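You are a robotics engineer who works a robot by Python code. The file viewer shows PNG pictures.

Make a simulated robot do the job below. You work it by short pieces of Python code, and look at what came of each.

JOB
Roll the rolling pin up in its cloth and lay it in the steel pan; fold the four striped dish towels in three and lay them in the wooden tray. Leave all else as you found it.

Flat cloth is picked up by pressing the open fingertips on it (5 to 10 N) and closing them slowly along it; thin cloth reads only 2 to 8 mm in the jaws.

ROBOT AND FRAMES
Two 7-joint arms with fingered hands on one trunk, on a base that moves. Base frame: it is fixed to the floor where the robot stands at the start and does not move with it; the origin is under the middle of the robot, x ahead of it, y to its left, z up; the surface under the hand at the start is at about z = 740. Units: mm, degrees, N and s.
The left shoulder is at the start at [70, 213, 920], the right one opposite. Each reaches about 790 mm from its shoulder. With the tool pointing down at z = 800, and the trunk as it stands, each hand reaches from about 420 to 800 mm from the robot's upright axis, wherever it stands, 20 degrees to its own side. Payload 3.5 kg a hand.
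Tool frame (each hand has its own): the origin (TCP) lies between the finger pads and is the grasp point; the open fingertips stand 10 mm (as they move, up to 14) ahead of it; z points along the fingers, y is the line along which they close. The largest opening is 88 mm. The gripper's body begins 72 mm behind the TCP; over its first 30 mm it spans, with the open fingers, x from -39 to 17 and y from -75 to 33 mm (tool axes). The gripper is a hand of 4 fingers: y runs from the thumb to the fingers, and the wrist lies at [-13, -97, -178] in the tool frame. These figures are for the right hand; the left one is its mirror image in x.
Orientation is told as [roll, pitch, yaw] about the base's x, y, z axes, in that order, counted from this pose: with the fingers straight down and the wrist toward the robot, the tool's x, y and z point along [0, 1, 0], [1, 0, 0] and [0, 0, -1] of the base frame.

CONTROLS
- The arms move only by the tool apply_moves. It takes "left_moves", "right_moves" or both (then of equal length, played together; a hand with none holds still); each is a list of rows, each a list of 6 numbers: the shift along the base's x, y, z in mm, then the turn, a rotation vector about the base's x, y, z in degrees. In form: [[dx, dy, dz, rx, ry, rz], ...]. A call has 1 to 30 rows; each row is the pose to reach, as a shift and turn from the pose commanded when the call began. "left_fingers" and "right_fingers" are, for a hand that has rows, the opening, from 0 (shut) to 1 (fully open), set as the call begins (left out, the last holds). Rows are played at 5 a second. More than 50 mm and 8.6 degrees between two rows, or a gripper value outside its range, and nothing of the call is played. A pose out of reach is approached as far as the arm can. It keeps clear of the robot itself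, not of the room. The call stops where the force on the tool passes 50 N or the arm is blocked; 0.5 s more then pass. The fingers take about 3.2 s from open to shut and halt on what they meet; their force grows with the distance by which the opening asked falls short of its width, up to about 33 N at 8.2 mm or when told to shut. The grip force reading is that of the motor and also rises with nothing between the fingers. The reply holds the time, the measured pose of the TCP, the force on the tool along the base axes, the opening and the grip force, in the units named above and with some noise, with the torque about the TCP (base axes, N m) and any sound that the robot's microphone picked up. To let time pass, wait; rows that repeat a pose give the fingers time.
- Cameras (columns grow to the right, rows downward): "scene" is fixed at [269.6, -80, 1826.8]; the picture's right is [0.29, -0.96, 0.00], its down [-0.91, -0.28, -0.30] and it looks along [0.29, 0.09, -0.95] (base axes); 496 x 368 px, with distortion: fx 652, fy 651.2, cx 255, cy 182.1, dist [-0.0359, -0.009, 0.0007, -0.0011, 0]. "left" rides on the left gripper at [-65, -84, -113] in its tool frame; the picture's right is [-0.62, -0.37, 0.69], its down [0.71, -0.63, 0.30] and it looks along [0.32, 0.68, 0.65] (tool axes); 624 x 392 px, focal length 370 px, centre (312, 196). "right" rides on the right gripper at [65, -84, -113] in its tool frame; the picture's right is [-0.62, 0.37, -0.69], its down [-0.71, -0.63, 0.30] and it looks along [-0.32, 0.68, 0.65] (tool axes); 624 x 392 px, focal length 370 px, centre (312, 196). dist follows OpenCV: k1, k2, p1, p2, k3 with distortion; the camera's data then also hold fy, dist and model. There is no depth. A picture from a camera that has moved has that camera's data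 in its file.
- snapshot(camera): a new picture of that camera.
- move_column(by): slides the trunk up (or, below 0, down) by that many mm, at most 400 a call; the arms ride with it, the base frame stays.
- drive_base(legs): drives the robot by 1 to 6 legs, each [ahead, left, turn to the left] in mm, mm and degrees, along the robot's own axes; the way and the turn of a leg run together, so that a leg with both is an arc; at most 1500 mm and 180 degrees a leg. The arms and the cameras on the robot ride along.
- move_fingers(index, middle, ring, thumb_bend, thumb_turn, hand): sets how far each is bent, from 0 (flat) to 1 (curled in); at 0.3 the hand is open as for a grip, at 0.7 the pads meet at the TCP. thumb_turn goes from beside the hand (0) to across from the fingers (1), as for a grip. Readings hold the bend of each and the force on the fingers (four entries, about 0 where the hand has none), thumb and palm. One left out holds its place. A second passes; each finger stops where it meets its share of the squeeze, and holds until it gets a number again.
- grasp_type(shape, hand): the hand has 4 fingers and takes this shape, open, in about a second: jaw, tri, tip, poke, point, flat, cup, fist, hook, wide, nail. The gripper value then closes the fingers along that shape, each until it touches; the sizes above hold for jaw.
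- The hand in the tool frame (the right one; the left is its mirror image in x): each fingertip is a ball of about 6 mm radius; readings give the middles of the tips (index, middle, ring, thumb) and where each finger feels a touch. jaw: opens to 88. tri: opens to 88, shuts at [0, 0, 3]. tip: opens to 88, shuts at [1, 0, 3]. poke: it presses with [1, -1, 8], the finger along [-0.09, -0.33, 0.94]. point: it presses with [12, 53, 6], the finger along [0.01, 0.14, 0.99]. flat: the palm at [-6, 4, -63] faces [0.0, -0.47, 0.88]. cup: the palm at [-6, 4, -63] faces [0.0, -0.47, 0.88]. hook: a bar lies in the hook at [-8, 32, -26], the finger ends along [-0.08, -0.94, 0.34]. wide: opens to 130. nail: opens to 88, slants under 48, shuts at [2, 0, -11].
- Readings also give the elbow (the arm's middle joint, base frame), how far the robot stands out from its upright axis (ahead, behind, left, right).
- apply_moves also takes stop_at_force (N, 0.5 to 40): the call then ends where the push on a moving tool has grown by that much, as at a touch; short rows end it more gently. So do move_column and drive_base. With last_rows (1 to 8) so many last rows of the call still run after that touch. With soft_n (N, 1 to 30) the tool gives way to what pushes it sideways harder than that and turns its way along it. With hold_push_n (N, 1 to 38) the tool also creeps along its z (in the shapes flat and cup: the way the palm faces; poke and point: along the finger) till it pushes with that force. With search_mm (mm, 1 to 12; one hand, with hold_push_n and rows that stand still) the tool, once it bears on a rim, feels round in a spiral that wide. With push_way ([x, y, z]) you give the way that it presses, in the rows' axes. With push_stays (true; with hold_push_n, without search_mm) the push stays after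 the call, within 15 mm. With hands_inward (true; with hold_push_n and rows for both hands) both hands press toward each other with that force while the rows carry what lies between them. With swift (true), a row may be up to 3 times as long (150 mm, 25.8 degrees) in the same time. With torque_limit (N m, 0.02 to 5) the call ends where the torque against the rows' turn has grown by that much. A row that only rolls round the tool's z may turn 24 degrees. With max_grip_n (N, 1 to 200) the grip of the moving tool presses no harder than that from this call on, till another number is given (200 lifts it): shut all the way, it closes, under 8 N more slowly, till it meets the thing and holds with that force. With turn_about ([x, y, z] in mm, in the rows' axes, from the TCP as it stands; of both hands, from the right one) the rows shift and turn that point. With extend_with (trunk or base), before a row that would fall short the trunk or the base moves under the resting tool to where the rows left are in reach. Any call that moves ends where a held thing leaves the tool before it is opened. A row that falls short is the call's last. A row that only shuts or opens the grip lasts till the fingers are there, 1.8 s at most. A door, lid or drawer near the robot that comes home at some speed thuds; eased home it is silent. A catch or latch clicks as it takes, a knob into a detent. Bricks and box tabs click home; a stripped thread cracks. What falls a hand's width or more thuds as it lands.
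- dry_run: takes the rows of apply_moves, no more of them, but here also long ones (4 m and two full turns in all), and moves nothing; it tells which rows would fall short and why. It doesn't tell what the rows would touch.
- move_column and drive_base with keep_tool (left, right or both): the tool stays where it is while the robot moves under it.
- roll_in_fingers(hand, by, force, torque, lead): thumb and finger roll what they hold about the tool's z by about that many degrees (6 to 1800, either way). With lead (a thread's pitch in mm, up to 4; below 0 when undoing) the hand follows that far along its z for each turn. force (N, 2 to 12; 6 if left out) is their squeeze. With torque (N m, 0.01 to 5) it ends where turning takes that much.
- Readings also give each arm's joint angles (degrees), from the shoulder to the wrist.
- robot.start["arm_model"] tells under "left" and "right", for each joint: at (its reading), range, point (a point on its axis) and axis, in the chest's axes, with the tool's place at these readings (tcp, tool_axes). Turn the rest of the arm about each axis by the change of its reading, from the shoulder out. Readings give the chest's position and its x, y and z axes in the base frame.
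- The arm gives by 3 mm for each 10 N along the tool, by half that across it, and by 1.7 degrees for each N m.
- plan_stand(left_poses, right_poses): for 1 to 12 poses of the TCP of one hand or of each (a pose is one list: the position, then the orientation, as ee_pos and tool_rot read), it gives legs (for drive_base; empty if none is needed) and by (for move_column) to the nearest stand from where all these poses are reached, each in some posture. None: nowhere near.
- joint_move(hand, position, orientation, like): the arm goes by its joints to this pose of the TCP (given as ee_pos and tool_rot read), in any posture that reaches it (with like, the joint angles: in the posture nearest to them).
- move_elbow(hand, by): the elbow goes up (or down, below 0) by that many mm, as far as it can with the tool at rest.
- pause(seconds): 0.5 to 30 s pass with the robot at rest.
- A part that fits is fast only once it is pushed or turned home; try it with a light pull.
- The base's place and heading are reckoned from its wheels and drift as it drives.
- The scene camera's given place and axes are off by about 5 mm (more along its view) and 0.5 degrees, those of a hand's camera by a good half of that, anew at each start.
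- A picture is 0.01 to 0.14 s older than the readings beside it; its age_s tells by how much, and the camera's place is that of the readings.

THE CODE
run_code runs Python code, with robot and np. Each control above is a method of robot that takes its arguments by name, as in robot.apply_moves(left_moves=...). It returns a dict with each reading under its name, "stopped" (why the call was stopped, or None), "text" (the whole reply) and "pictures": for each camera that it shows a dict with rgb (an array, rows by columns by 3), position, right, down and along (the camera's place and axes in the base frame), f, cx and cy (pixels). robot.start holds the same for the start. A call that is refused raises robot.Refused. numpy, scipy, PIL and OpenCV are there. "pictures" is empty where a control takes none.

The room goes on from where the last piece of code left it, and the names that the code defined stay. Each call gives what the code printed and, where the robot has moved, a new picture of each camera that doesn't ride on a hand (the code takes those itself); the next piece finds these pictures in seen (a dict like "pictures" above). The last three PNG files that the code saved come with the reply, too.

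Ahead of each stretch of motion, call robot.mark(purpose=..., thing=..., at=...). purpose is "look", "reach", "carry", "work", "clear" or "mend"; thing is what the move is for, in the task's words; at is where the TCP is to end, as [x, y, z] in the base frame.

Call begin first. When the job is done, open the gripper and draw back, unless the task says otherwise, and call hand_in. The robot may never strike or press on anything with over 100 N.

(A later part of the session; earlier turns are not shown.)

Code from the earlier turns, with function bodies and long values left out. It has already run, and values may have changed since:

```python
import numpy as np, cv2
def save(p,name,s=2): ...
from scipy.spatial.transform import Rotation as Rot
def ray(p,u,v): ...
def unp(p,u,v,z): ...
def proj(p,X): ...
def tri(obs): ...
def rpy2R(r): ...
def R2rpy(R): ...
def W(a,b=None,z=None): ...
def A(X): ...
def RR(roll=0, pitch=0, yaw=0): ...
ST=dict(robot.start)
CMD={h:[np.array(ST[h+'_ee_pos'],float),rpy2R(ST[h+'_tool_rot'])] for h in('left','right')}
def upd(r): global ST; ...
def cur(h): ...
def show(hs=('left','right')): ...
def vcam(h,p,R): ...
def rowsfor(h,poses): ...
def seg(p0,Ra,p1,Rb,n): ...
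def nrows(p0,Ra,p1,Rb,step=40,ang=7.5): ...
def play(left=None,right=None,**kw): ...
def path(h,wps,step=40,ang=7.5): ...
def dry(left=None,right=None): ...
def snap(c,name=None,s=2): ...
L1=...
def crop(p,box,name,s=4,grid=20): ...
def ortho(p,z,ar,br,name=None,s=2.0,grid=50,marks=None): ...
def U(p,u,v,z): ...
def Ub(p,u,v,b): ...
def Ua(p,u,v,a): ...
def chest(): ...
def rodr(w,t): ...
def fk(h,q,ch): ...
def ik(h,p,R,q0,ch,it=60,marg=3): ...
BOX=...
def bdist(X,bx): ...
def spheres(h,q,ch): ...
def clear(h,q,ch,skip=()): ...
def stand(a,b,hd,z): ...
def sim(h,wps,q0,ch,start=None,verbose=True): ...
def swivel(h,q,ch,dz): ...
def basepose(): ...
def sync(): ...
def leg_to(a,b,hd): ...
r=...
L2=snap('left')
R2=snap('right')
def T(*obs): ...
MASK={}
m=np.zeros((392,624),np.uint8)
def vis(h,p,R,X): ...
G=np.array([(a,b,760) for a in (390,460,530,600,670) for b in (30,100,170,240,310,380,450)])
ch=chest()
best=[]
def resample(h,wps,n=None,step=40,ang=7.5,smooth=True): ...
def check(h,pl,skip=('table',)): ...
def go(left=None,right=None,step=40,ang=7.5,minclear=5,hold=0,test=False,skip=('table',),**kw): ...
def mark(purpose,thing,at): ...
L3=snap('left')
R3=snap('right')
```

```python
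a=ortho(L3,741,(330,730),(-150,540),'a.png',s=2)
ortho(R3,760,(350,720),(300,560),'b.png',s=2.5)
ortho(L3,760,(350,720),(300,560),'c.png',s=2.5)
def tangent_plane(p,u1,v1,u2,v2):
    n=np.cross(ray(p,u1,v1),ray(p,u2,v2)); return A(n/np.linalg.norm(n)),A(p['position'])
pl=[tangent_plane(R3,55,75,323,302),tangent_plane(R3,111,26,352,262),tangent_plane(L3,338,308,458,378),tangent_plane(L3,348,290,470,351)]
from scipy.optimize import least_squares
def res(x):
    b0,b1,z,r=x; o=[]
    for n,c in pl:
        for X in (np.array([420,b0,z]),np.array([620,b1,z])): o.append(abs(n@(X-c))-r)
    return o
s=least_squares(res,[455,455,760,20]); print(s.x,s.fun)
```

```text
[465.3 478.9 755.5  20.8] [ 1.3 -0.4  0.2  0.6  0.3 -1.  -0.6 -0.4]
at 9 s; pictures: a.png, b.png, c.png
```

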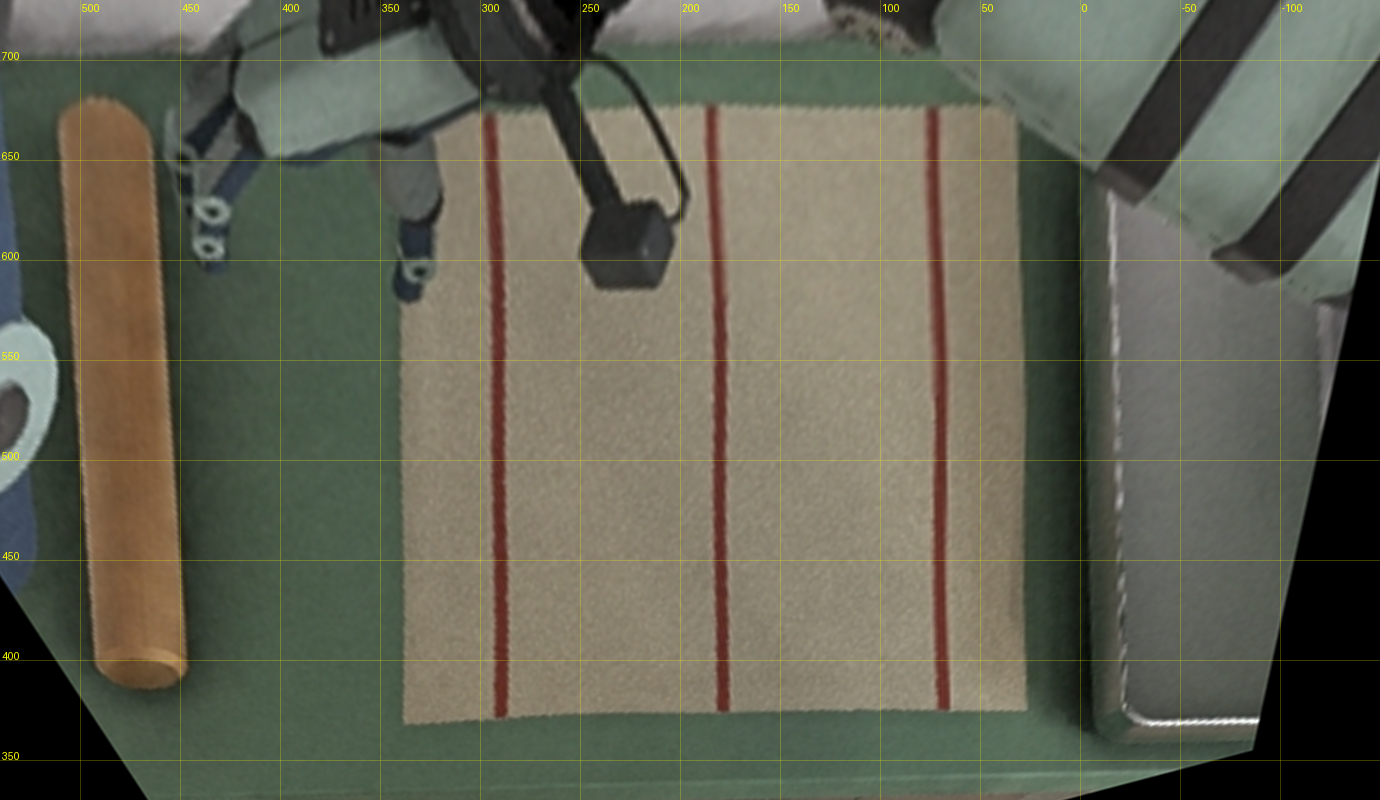

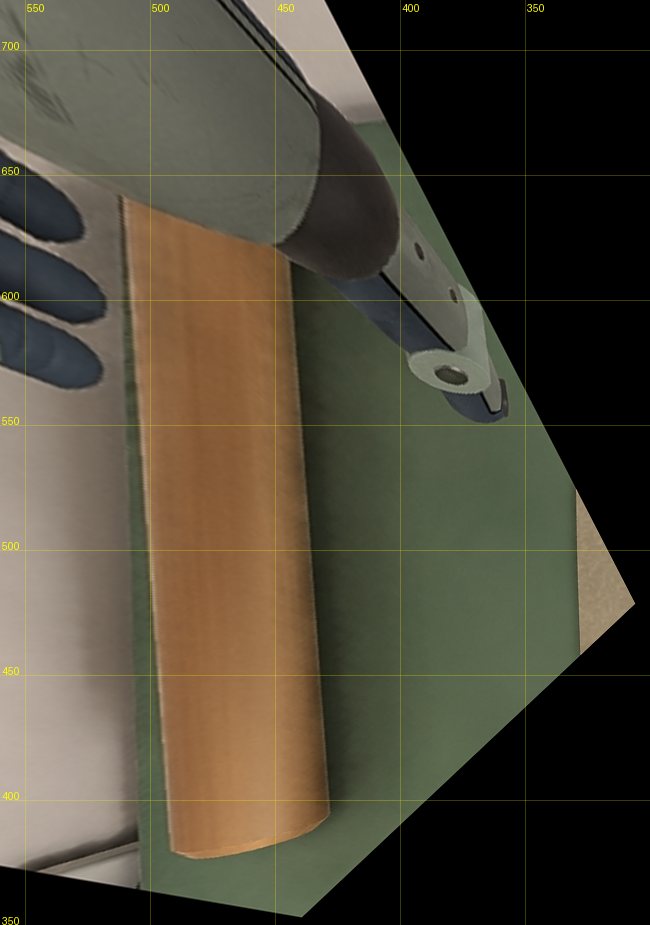

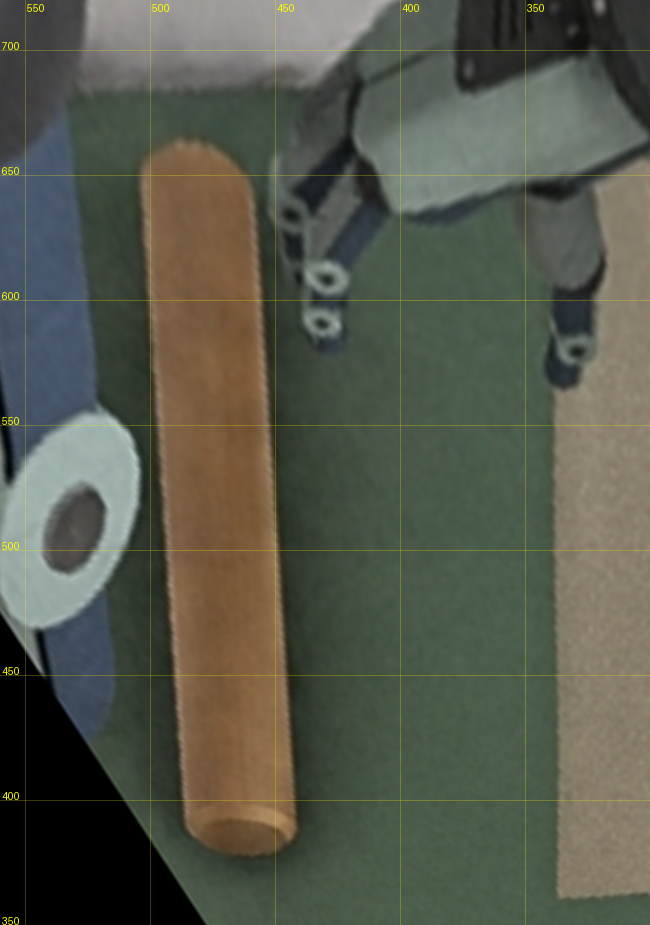

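```python
Rp=RR(0,-7,93.7)
mark('reach','rolling pin',(514,467,762))
go(right=[(W(515,455,812),Rp),(W(514,467,790),Rp)],right_fingers=0.72)
r=go(right=[(W(514,467,762),Rp)],step=10,stop_at_force=6); show(['right'])
if not r['stopped']:
    r=play(right=[tuple(CMD['right'])],right_fingers=0.0,max_grip_n=16); show(['right'])
    print(ST['right_fingertips'])
R4=snap('right')
```

```text
check right 3 rows (np.float64(3.441187544592391), (59, 'lwall', 'palm'), array([105., -20.,  39.,  13.,  -1., -62., -52.]))
right hand would fall short: row 3 (row 3: the arm is stretched; short by 6.0 mm and 0.0 degrees; the last pose is in reach with the trunk moved by 50.0 mm; with extend_with the robot looks for a place from which the rows are in reach)
Traceback (most recent call last):
  File "code15", line 4, in <module>
    go(right=[(W(515,455,812),Rp),(W(514,467,790),Rp)],right_fingers=0.72)
    ~~^^^^^^^^^^^^^^^^^^^^^^^^^^^^^^^^^^^^^^^^^^^^^^^^^^^^^^^^^^^^^^^^^^^^
  File "code13", line 31, in go
    if not ok: raise RuntimeError('not played')
               ^^^^^^^^^^^^^^^^^^^^^^^^^^^^^^^^
RuntimeError: not played
at 9 s; pictures: scene
```

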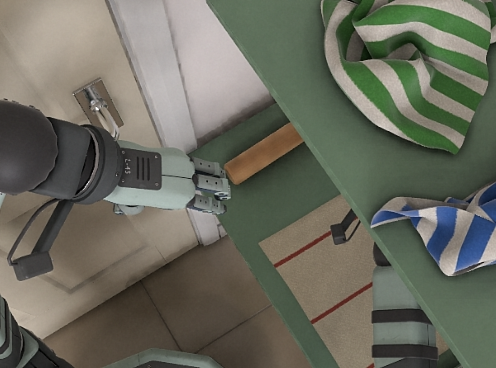

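```python
Rp=RR(0,-15,93)
ok=go(right=[(W(514,453,810),Rp),(W(513,466,788),Rp),(W(513,466,762),Rp)],test=True)
if ok:
    go(right=[(W(514,453,810),Rp),(W(513,466,788),Rp)],right_fingers=0.72)
    r=go(right=[(W(513,466,762),Rp)],step=10,stop_at_force=6); show(['right'])
    if not r['stopped']:
        r=play(right=[tuple(CMD['right'])],right_fingers=0.0,max_grip_n=16); show(['right'])
        print(ST['right_fingertips'])
    R4=snap('right')
```

```text
check right 4 rows (np.float64(0.17793440940977165), (69, 'lwall', 'palm'), array([107.,  -8.,  57.,  38.,  12., -42., -70.]))
t 12.5 stopped None base [51.8, 93.9, -20.5] chest z 868.6
  right room [512.2 466.4 761.6] rpy [  0.1 -15.2  93. ] F [-0.1  0.1  0.1] w 64.6 gf 0.0 ff [0.0, 0.0, 0.0, 0.1, 0.0, 0.0] 
      elbow [359.3  87.8 941. ] q [107.6, -7.1, 56.5, 40.3, 10.7, -41.0, -68.7]
t 14.4 stopped None base [51.8, 93.9, -20.5] chest z 868.6
  right room [512.2 465.8 761.6] rpy [  0.1 -15.1  93.1] F [-0.2  0.1  0. ] w 37.7 gf 16.3 ff [8.1, 3.8, 2.3, 0.0, 14.3, 0.0] 
      elbow [360.1  86.8 941. ] q [107.6, -7.0, 56.5, 40.5, 10.7, -40.9, -68.8]
[[5.2, 25.4, 3.7], [-9.3, 26.2, 3.8], [-22.5, 25.4, 0.0], [1.3, -25.4, 1.4]]
pic 5 right at [452.6 351.7 849.3]
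at 14 s; pictures: scene, right.png
```

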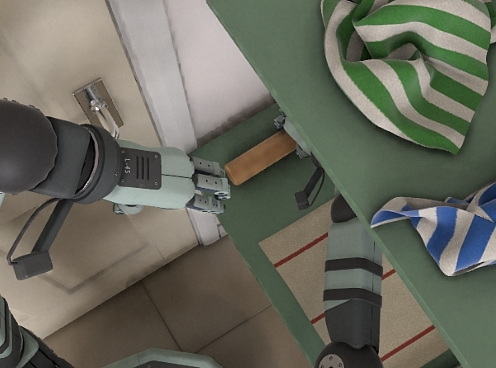

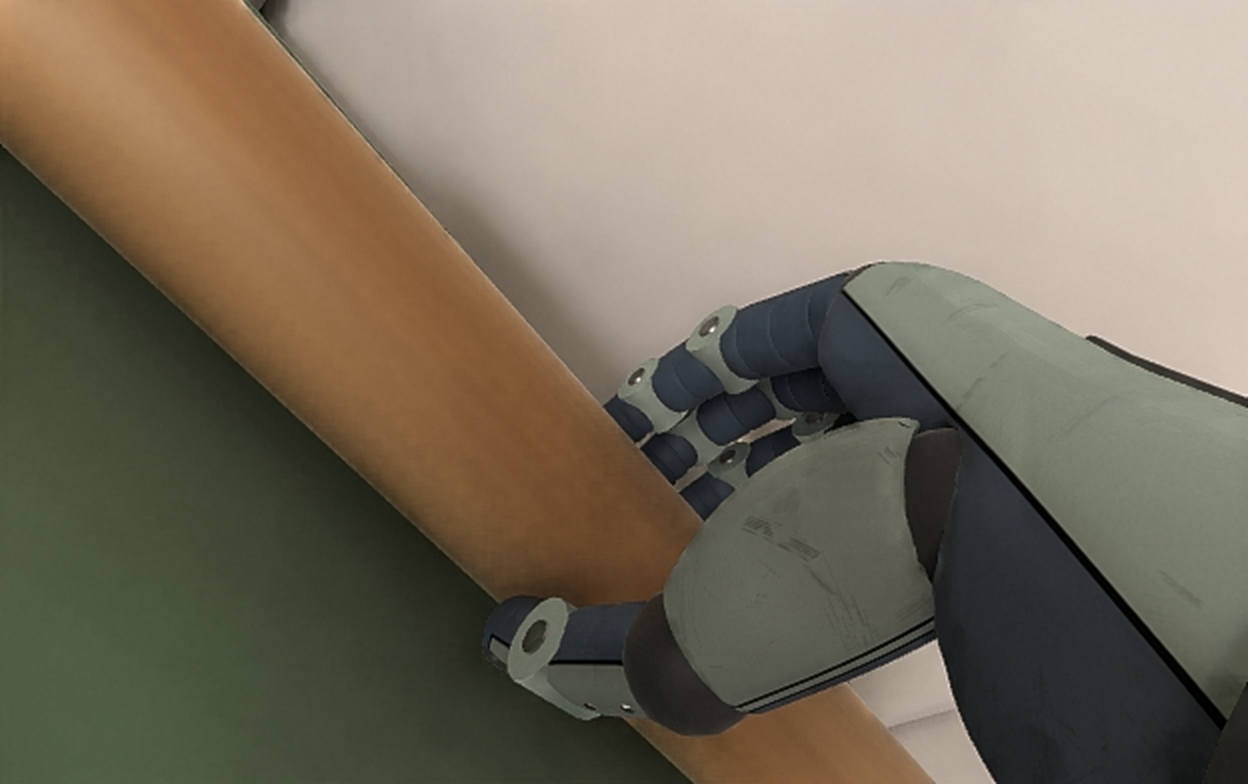

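```python
Rq=RR(0,-12,90)
mark('carry','rolling pin',(520,152,762))
go(right=[(W(513,460,790),Rp),(W(516,400,800),Rp),(W(520,200,795),Rq),(W(520,152,776),Rq)],step=35); show(['right'])
L4=snap('left'); ortho(L4,776,(330,730),(-50,400),'a.png',s=2)
```

```text
t 17.5 stopped None base [51.8, 93.9, -20.5] chest z 869.5
  right room [519.4 151.7 775.7] rpy [  0.4 -12.1  90.1] F [ 0.1  0.2 -2.8] w 35.4 gf 16.0 ff [7.4, 3.4, 2.1, 0.1, 13.5, 0.0] 
      elbow [ 349.5 -197.9 1005. ] q [134.2, 47.1, 43.8, 98.8, 17.7, -36.0, -84.1]
pic 6 left at [ 155.2  297.5 1307.1]
at 18 s; pictures: scene, left.png, a.png
```

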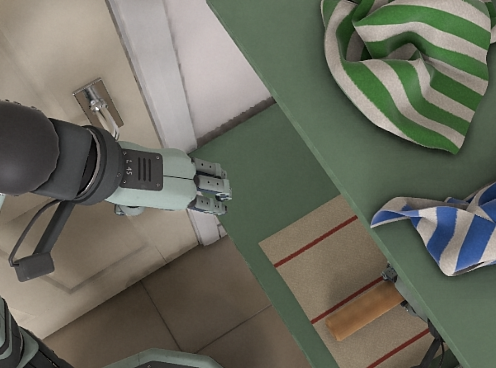

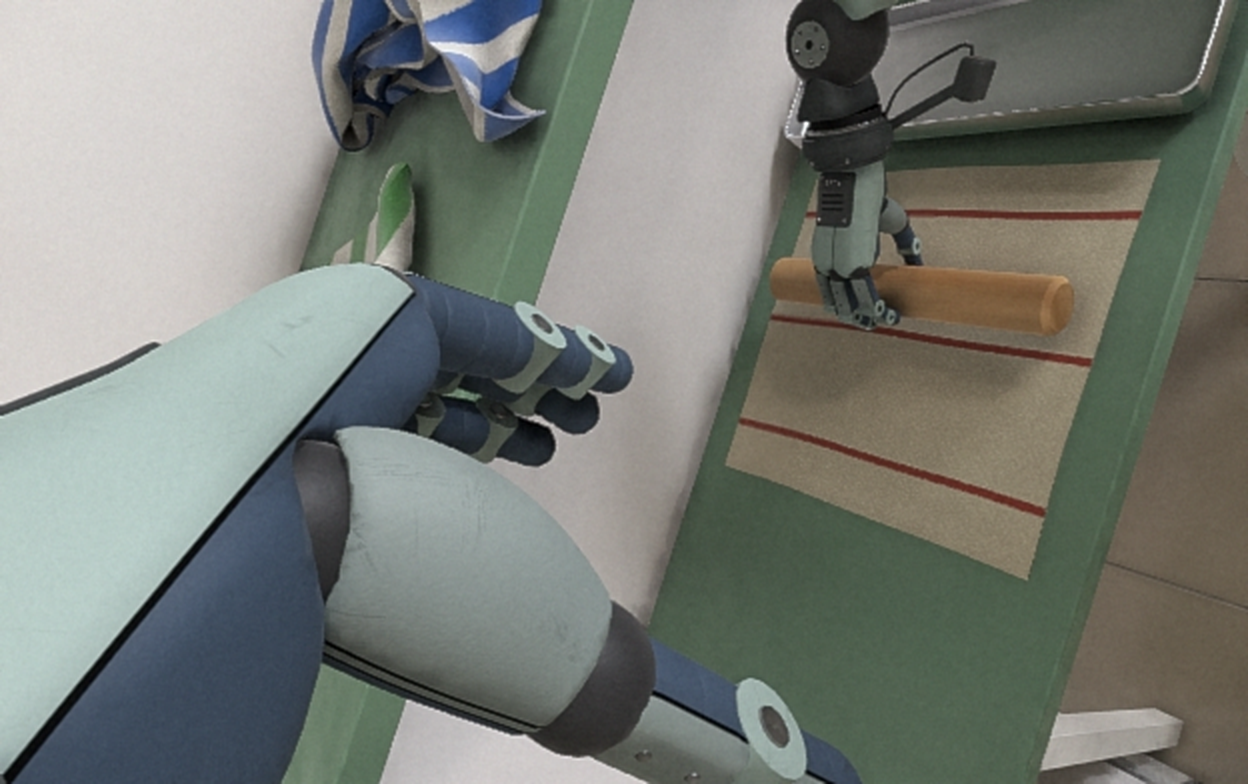

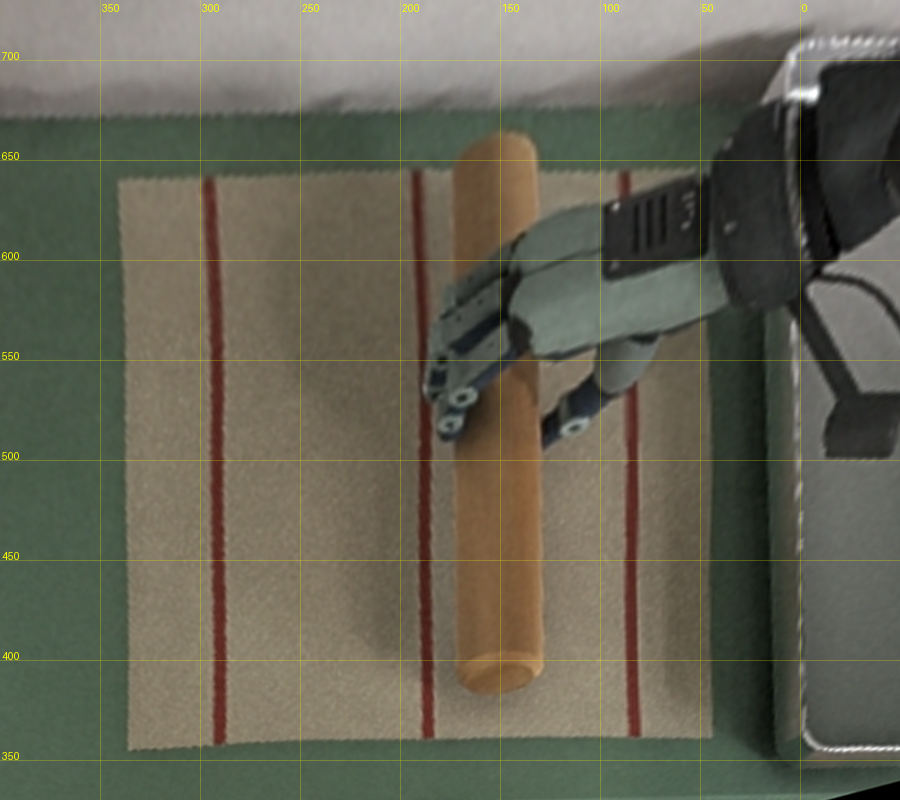

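```python
r=go(right=[(W(521,152,756),Rq)],step=5,stop_at_force=3.5); show(['right'])
p=A(CMD['right'][0])
mark('clear','rolling pin',(523,140,802))
play(right=[tuple(CMD['right'])],right_fingers=0.6); show(['right']); print(ST['right_fingertips'])
go(right=[(W(521,152,802),Rq)],step=20)
mark('reach','cloth edge',(522,66,750))
go(right=[(W(522,80,800),RR(0,-4,90)),(W(522,66,772),RR(0,-2,90))],step=30); show(['right'])
L5=snap('left'); R5=snap('right'); ortho(R5,741,(400,650),(-20,220),'a.png',s=3)
```

```text
STOPPED stopped in row 5 (right hand): the force on the tool changed by as much as was asked; the commanded pose now lies on the row's line, as far along as the tool got
t 19.1 stopped stopped in row 5 (right hand): the force on the tool changed by as much as was asked; the commanded pose now lies on the row's line, as far along as the tool got base [51.8, 93.9, -20.5] chest z 869.5
  right room [519.6 152.  764.3] rpy [  0.3 -12.1  90.1] F [ 0.1 -0.1 -1.1] w 35.0 gf 16.1 ff [7.8, 3.5, 2.7, 0.0, 14.7, 0.0] 
      elbow [ 352.5 -198.1 1001. ] q [133.0, 47.2, 43.1, 99.2, 16.6, -34.8, -84.8]
t 20.5 stopped None base [51.8, 93.9, -20.5] chest z 869.5
  right room [519.6 152.2 764.6] rpy [  0.3 -12.1  90.1] F [0.  0.1 0. ] w 54.1 gf 0.2 ff [0.1, 0.0, 0.0, 0.0, 0.0, 0.0] 
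      elbow [ 352.5 -198.1 1001. ] q [133.0, 47.1, 43.2, 99.2, 16.6, -34.8, -84.8]
[[6.8, 32.4, 3.9], [-9.3, 33.5, 3.2], [-22.8, 33.4, 0.4], [0.1, -33.7, 3.2]]
t 22.9 stopped None base [51.8, 93.9, -20.5] chest z 869.5
  right room [522.5  65.4 771.8] rpy [ 0.  -2.  89.9] F [-0.2  0.1 -0.2] w 53.4 gf 0.0 ff [0.0, 0.1, 0.0, 0.0, 0.0, 0.0] 
      elbow [ 322.  -219.7 1027.1] q [146.0, 48.9, 31.8, 99.3, 27.0, -43.2, -92.6]
pic 7 left at [ 155.4  297.2 1307.1]
pic 8 right at [456.4 -22.4 882.3]
at 23 s; pictures: scene, left.png, right.png, a.png
```

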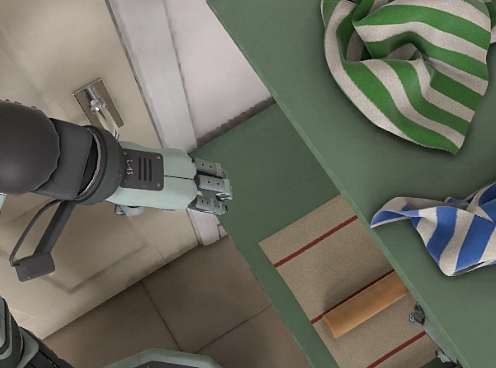

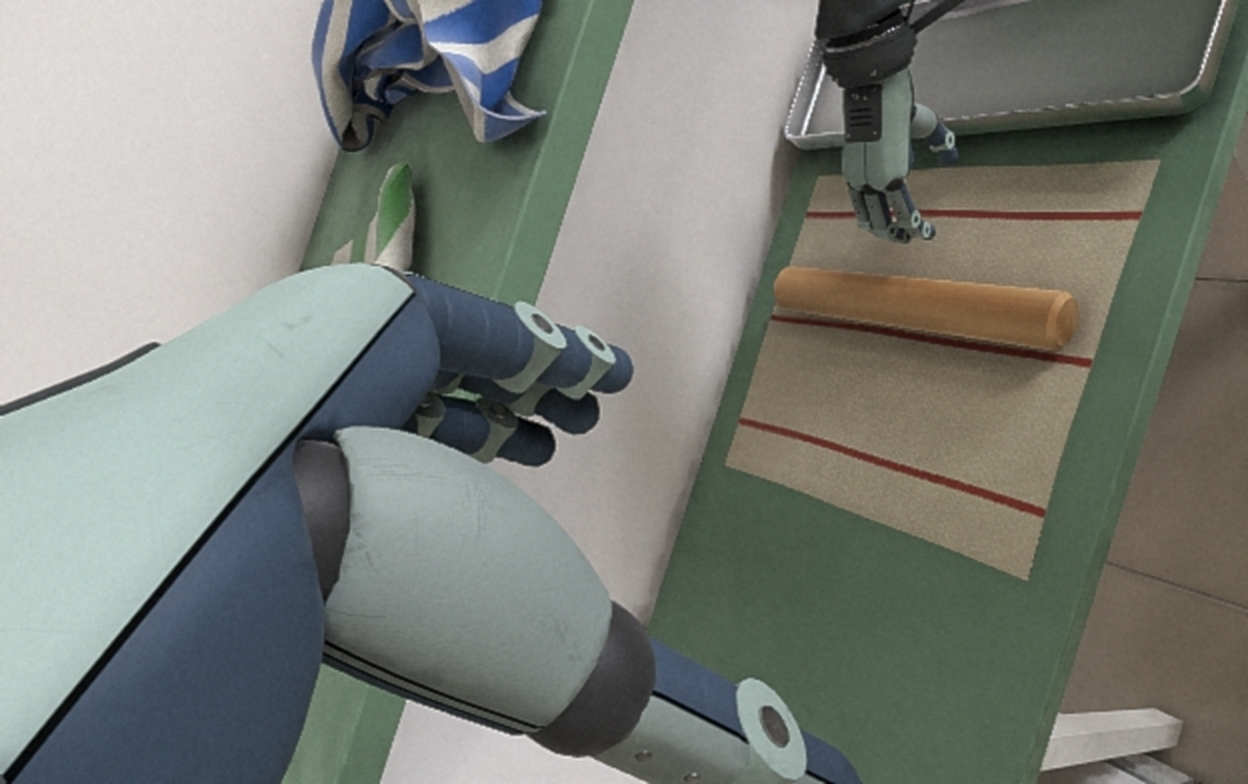

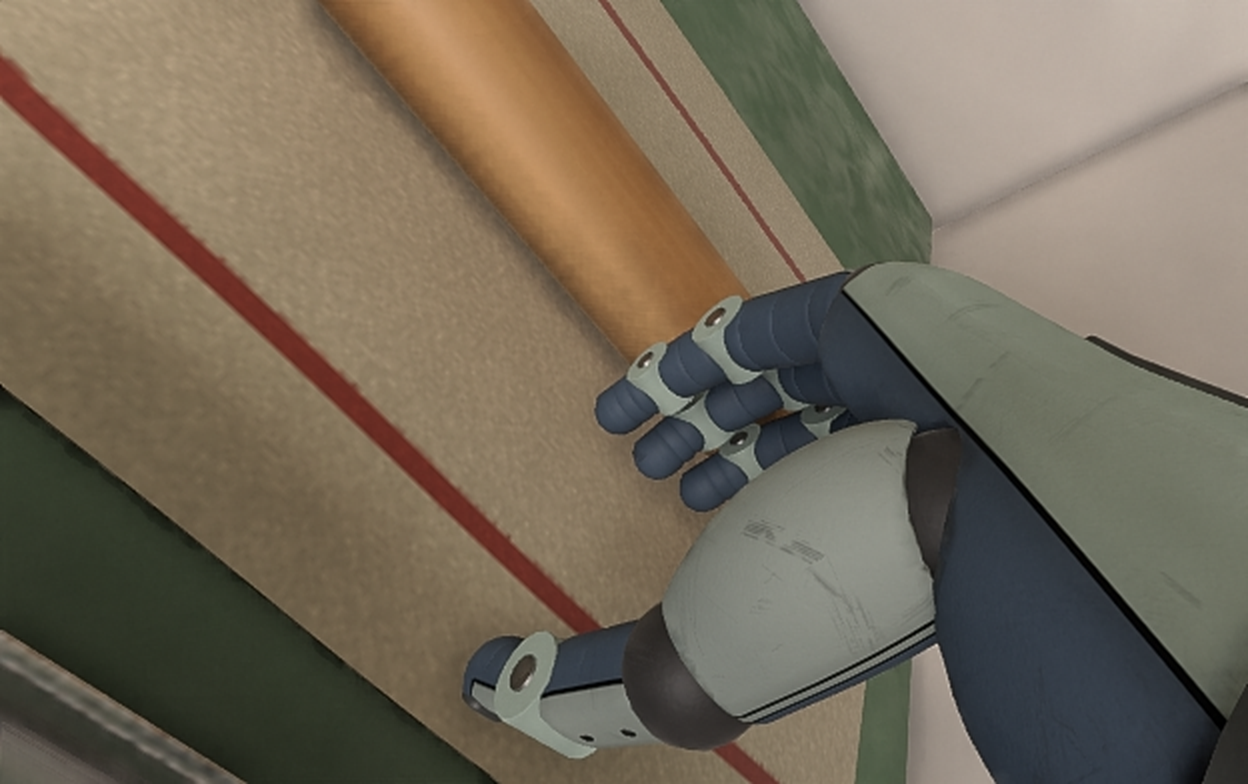

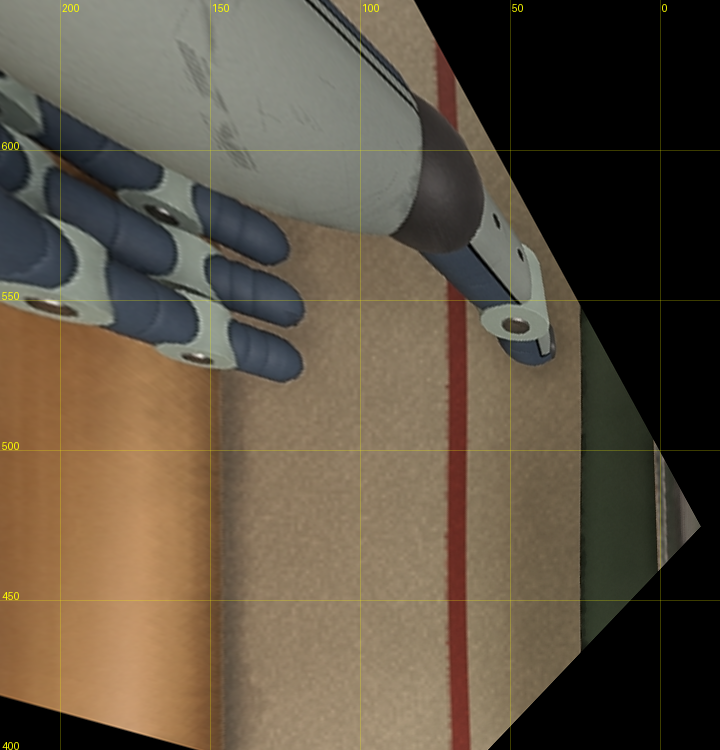

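```python
Rz=RR(0,0,90)
r=go(right=[(W(522,67,757),Rz)],step=15)
r=go(right=[(W(522,67,742),Rz)],step=4,stop_at_force=4); show(['right'])
p=A(CMD['right'][0])
mark('work','cloth edge',(522,92,p[2]))
rows=[(W(p[0],p[1]+min(25,2.7*i),p[2]),Rz) for i in range(1,13)]
r=play(right=rows,right_fingers=0.0,hold_push_n=7,max_grip_n=22); show(['right']); print(r['text'][-400:]); print(ST['right_fingertips'])
L6=snap('left'); R6=snap('right')
```

```text
STOPPED stopped in row 4 (right hand): the force on the tool changed by as much as was asked; the commanded pose now lies on the row's line, as far along as the tool got
t 25.1 stopped stopped in row 4 (right hand): the force on the tool changed by as much as was asked; the commanded pose now lies on the row's line, as far along as the tool got base [51.8, 93.9, -20.5] chest z 869.4
  right room [522.2  67.4 748.2] rpy [-0.3  0.  89.9] F [-0.3  0.2  0.4] w 53.4 gf 0.2 ff [0.0, 0.0, 0.0, 0.0, 0.0, 0.0] 
      elbow [ 328.8 -212.2 1024. ] q [143.7, 47.7, 30.8, 100.3, 26.0, -40.2, -92.9]
t 28.1 stopped None base [51.8, 93.9, -20.5] chest z 870.0
  right room [522.9  92.4 748.3] rpy [-0.1 -0.1 89.9] F [ 0.5 -0.5  6.3] w 0.0 gf 21.7 ff [0.1, 0.0, 0.0, 0.1, 0.0, 0.1] 
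      elbow [ 337.7 -195.1 1026.2] q [140.7, 44.5, 33.4, 99.1, 24.2, -39.1, -89.6]
40.7, 44.5, 33.4, 99.1, 24.2, -39.1, -89.6]
right_elbow: [123.0, -370.1, 1026.2]
right joints allow a turn about the tool's z of: [180.0, -160.0]
trunk travel left (down, up): [-433.0, 407.0]
robot x, y, heading: [51.8, 93.9, -20.5]
stands out: [550.0, 260.0, 340.0, 490.0]
chest position: [53.5, 91.5, 870.0]
chest axes: [[0.9363, -0.3512, -0.0019], [0.3512, 0.9363, 0.0003], [0.0016, -0.0009, 1.0]]
[[4.6, 1.1, 3.4], [-9.4, -0.1, 3.7], [-23.3, -1.5, 1.7], [0.7, -10.7, 3.2]]
pic 9 left at [ 154.7  297.4 1307.2]
pic 10 right at [457.    8.3 861.4]
at 28 s; pictures: scene, left.png, right.png
```

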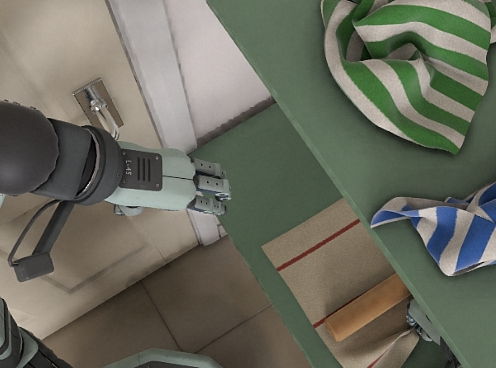

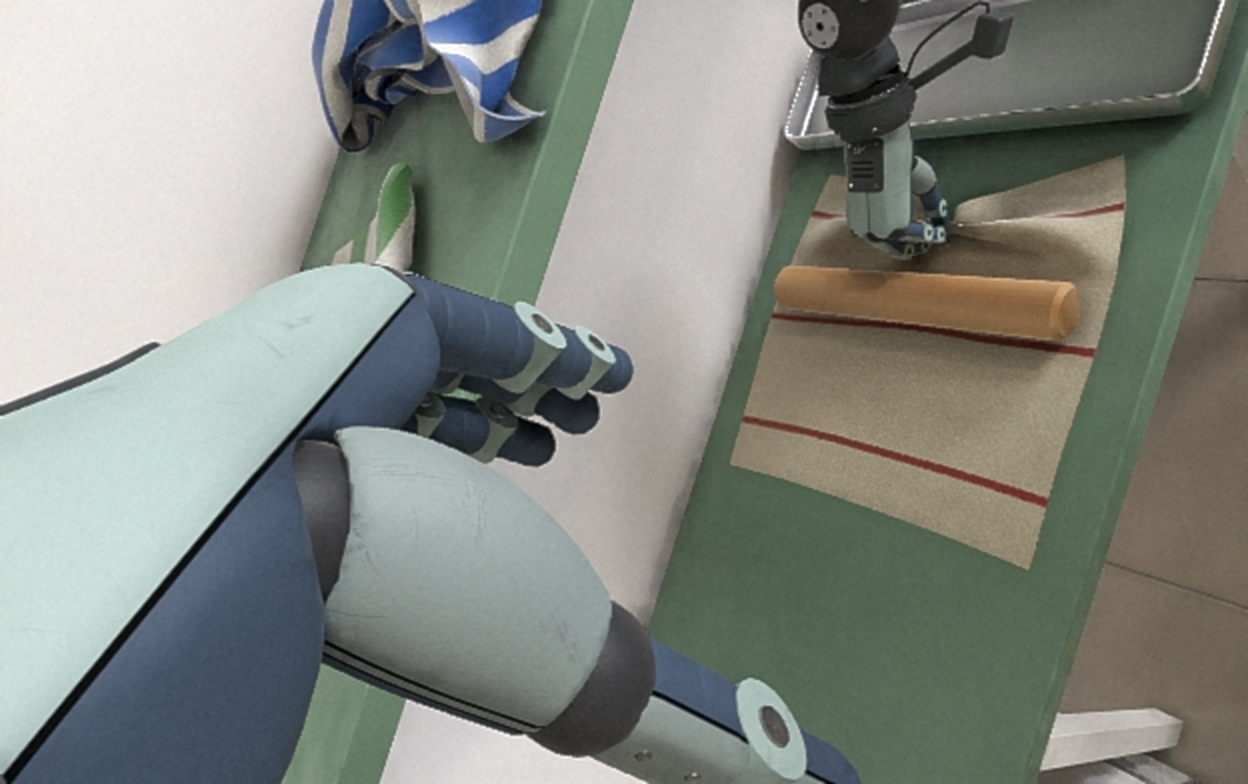

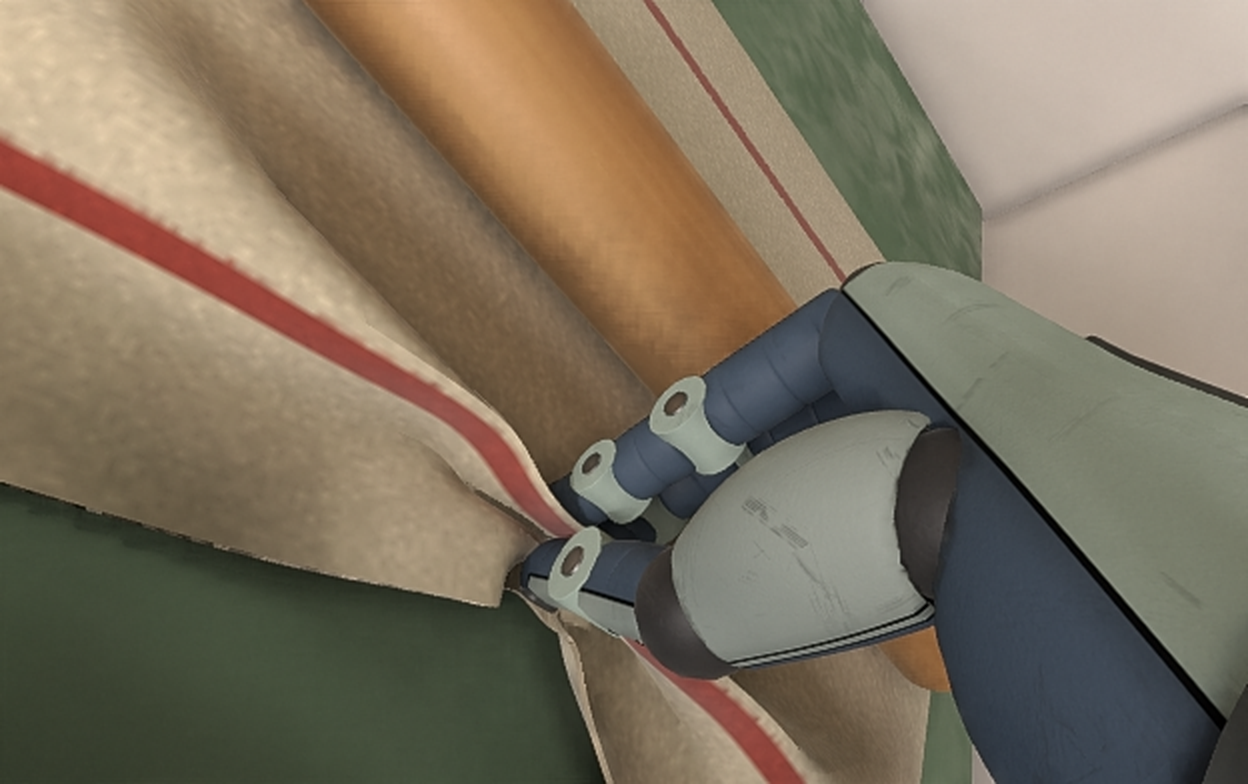

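```python
mark('work','cloth edge over the rolling pin',(522,140,802))
r=go(right=[(W(522,96,768),Rz),(W(522,112,790),RR(0,2,90)),(W(522,138,802),RR(0,5,90))],step=12); show(['right']); print(ST['right_fingertips'])
L7=snap('left',False); crop(L7,(340,30,620,310),'left.png',4,0); R7=snap('right')
```

```text
t 30.2 stopped None base [51.8, 93.9, -20.5] chest z 869.7
  right room [521.  137.9 798.3] rpy [ 0.2  5.  90.1] F [ 0.1 -0.2 -0.3] w 0.0 gf 21.9 ff [0.1, 0.0, 0.0, 0.0, 0.0, 0.0] 
      elbow [ 335.7 -143.1 1059.1] q [142.2, 32.9, 37.8, 91.9, 27.1, -45.6, -82.1]
[[5.6, 0.9, 2.9], [-9.9, -0.1, 3.5], [-23.3, -1.5, 1.7], [-0.4, -10.6, 3.6]]
pic 11 left at [ 154.8  297.8 1307.1]
pic 12 right at [455.8  63.7 918.9]
at 30 s; pictures: scene, left.png, right.png
```

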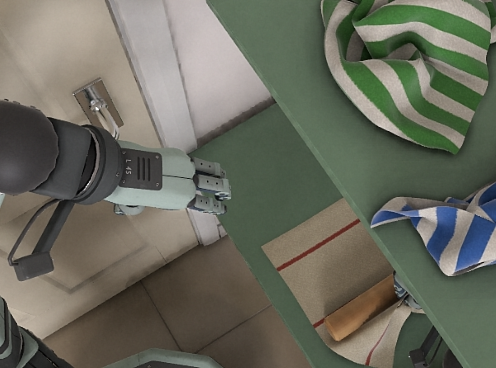

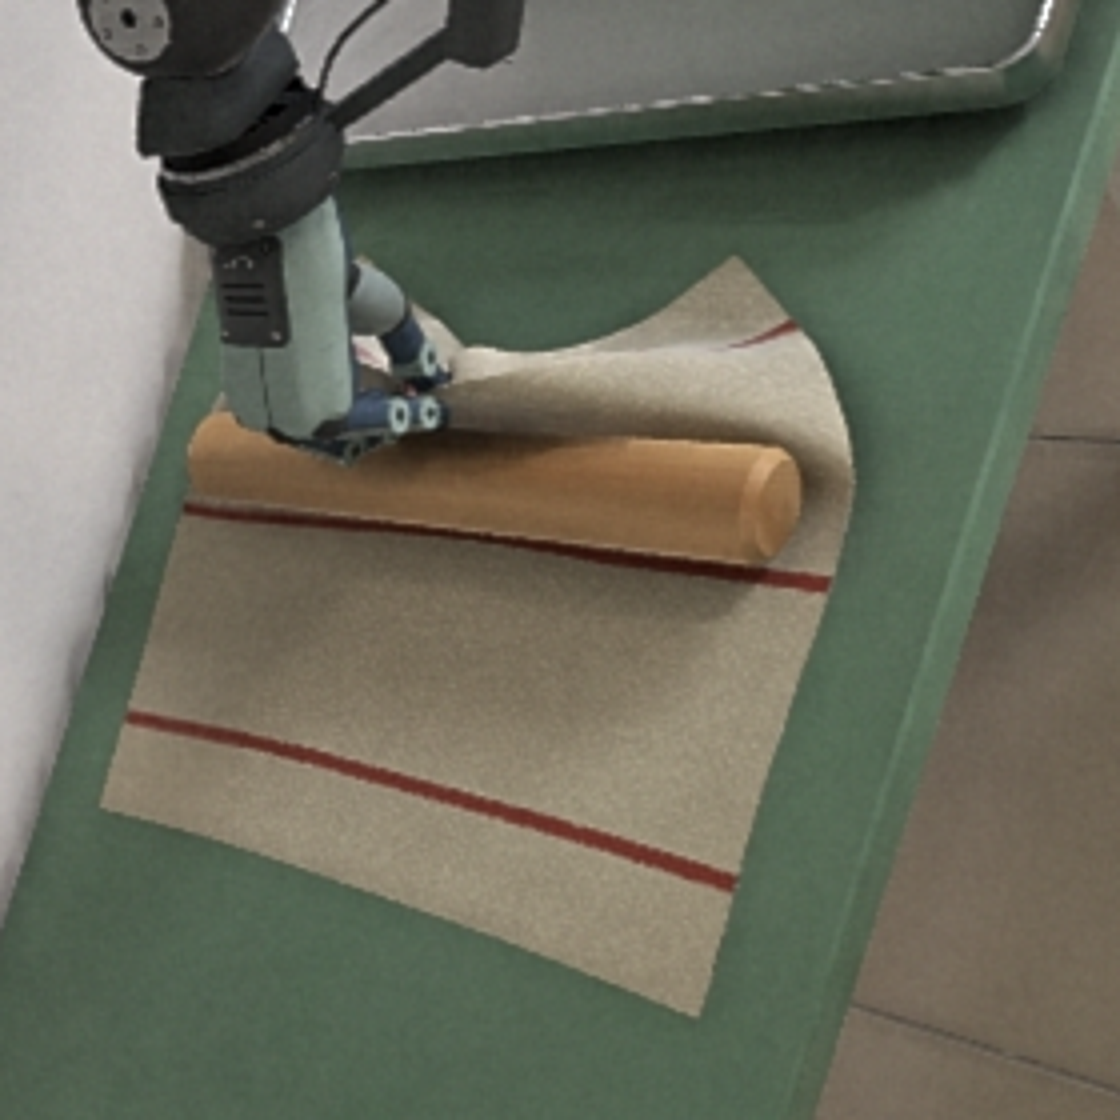

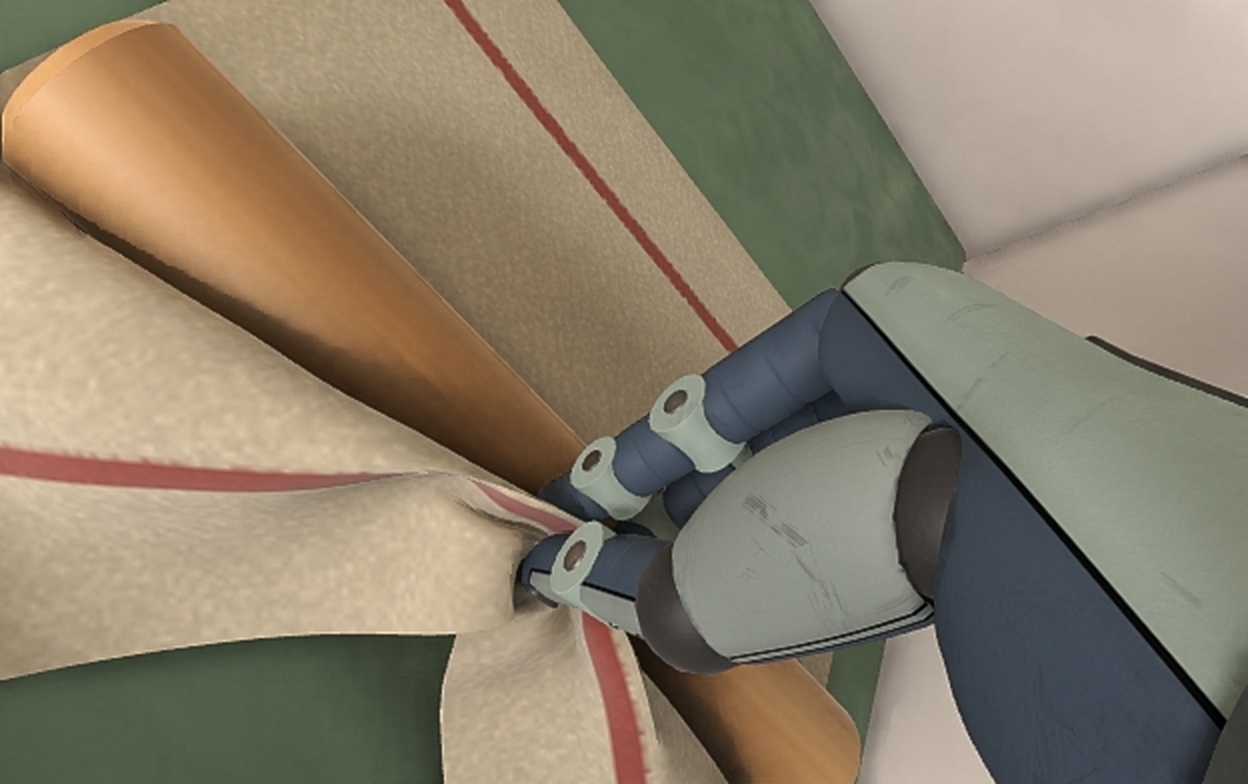

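```python
mark('work','cloth edge over the rolling pin',(522,215,790))
r=go(right=[(W(522,165,803),RR(0,7,90)),(W(522,195,800),RR(0,9,90)),(W(522,215,792),RR(0,10,90))],step=12); show(['right'])
def lk(box=(340,30,620,310)):
    p=snap('left',False); crop(p,box,'left.png',4,0); return p
L8=lk(); R8=snap('right')
```

```text
t 32.1 stopped None base [51.8, 93.9, -20.5] chest z 869.7
  right room [521.2 215.2 788.8] rpy [ 0.1 10.1 90.2] F [-0.4 -0.5  0.3] w 0.0 gf 21.9 ff [0.0, 0.0, 0.0, 0.0, 0.1, 0.0] 
      elbow [ 347.2  -59.5 1058.8] q [135.4, 17.8, 41.5, 80.9, 26.9, -47.0, -75.5]
pic 13 left at [ 154.3  297.9 1307. ]
pic 14 right at [455.4 151.9 914.9]
at 32 s; pictures: scene, left.png, right.png
```

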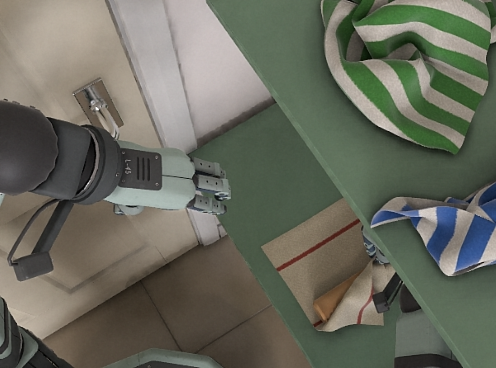

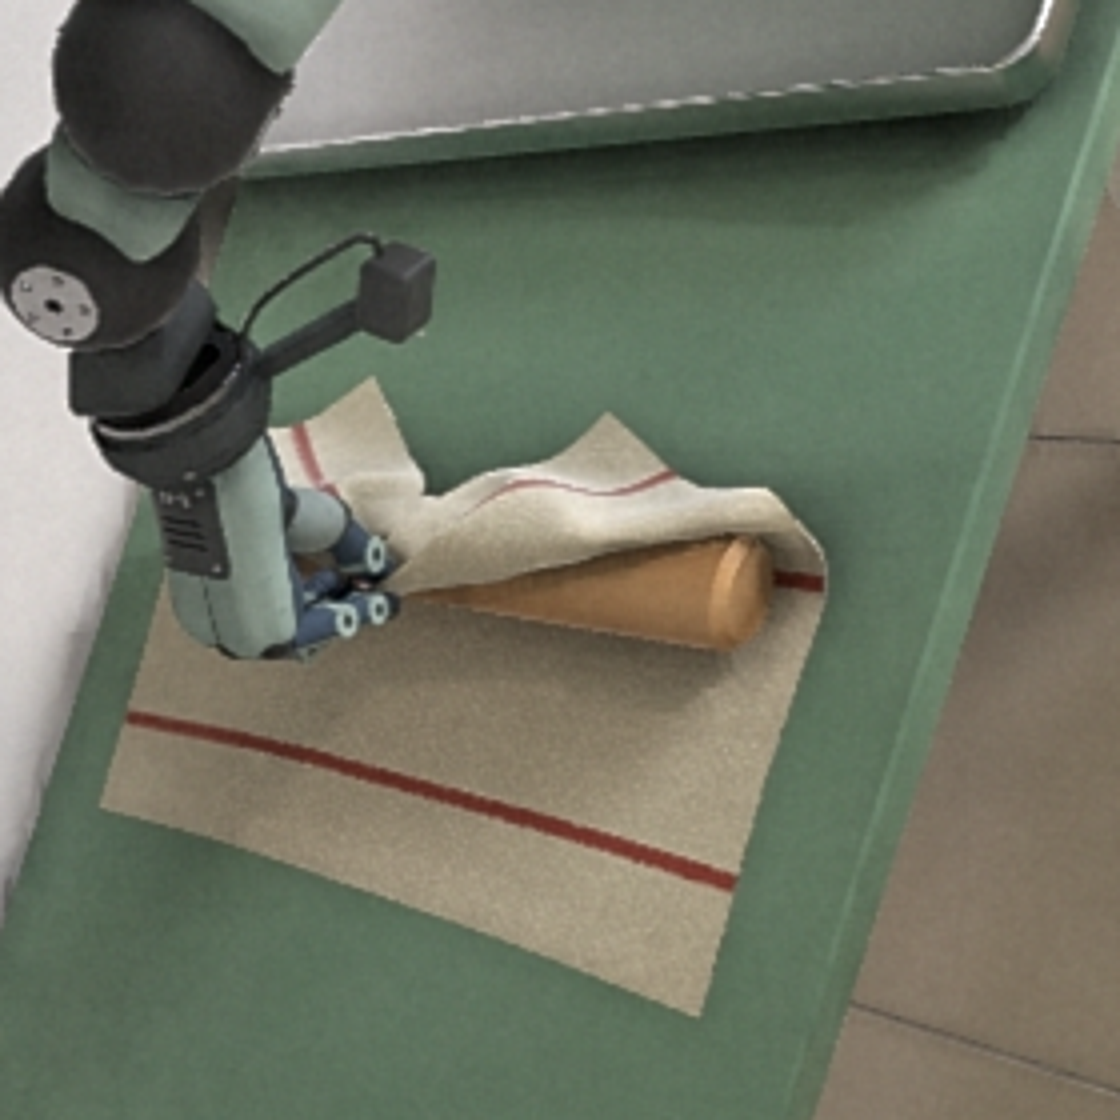

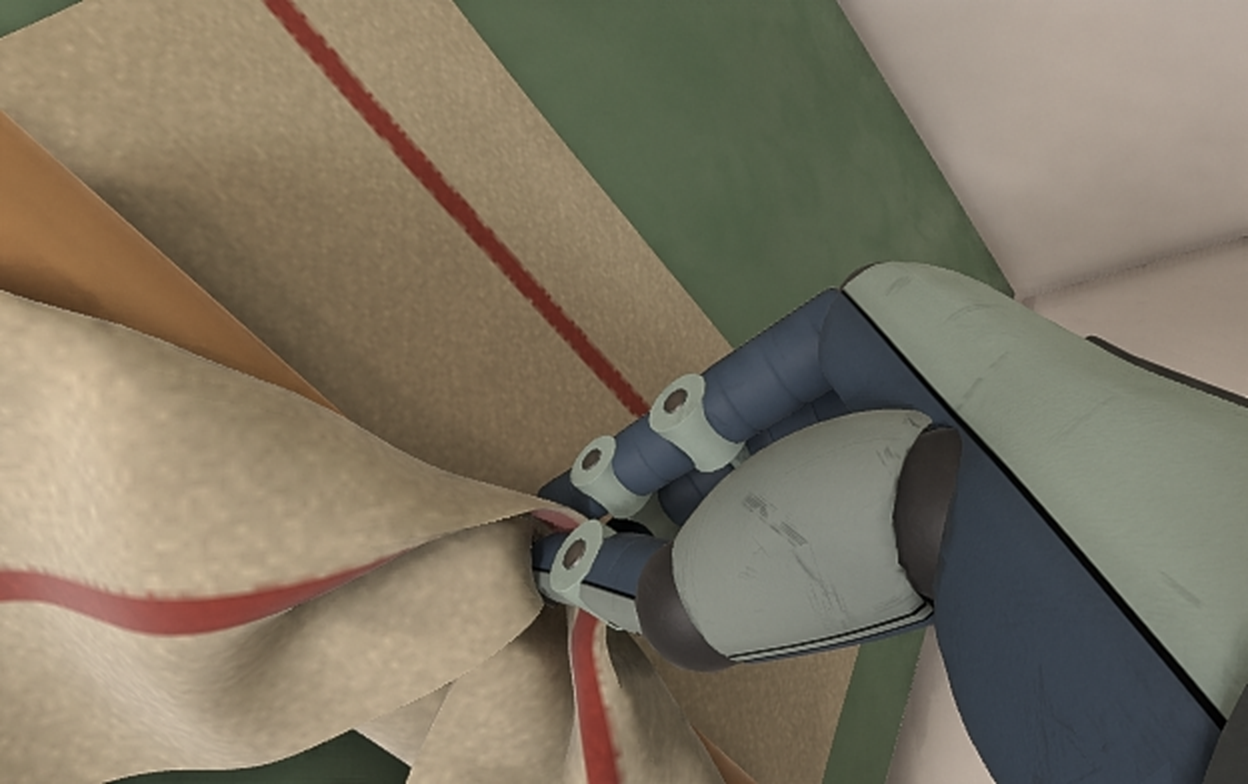

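```python
Rt=RR(0,10,90)
go(right=[(W(522,220,780),Rt)],step=8)
mark('clear','cloth edge',(520,225,830))
rows=[(W(522,220+2.5*i,780),Rt) for i in range(1,7)]
play(right=rows,right_fingers=0.36); show(['right'])
mark('reach','near corner of the cloth',(470,120,800))
go(right=[(W(522,236,812),RR(0,6,90)),(W(505,190,825),RR(0,0,90)),(W(490,120,820),RR(0,-4,90))],step=30); show(['right'])
L9=lk(); R9=snap('right'); ortho(L9,745,(330,730),(0,400),'a.png',s=2.5)
```

```text
t 34.6 stopped None base [51.8, 93.8, -20.5] chest z 869.6
  right room [521.2 234.9 775.6] rpy [ 0.2 10.1 90.2] F [ 0.1  0.1 -0.2] w 35.0 gf 0.0 ff [0.0, 0.0, 0.0, 0.0, 0.1, 0.0] 
      elbow [ 352.3  -42.9 1050.9] q [132.7, 15.1, 42.2, 78.6, 25.9, -45.8, -74.2]
t 36.6 stopped None base [51.8, 93.9, -20.5] chest z 869.3
  right room [489.7 119.6 815.8] rpy [ 0.3 -3.8 90.1] F [-0.1  0.1 -0.4] w 31.3 gf 0.0 ff [0.1, 0.0, 0.0, 0.0, 0.0, 0.0] 
      elbow [ 317.  -206.4 1042.9] q [147.6, 45.9, 40.1, 103.2, 27.3, -41.4, -81.9]
pic 15 left at [ 155.2  297.9 1307. ]
pic 16 right at [424.5  27.8 923.8]
at 37 s; pictures: scene, left.png, right.png, a.png
```

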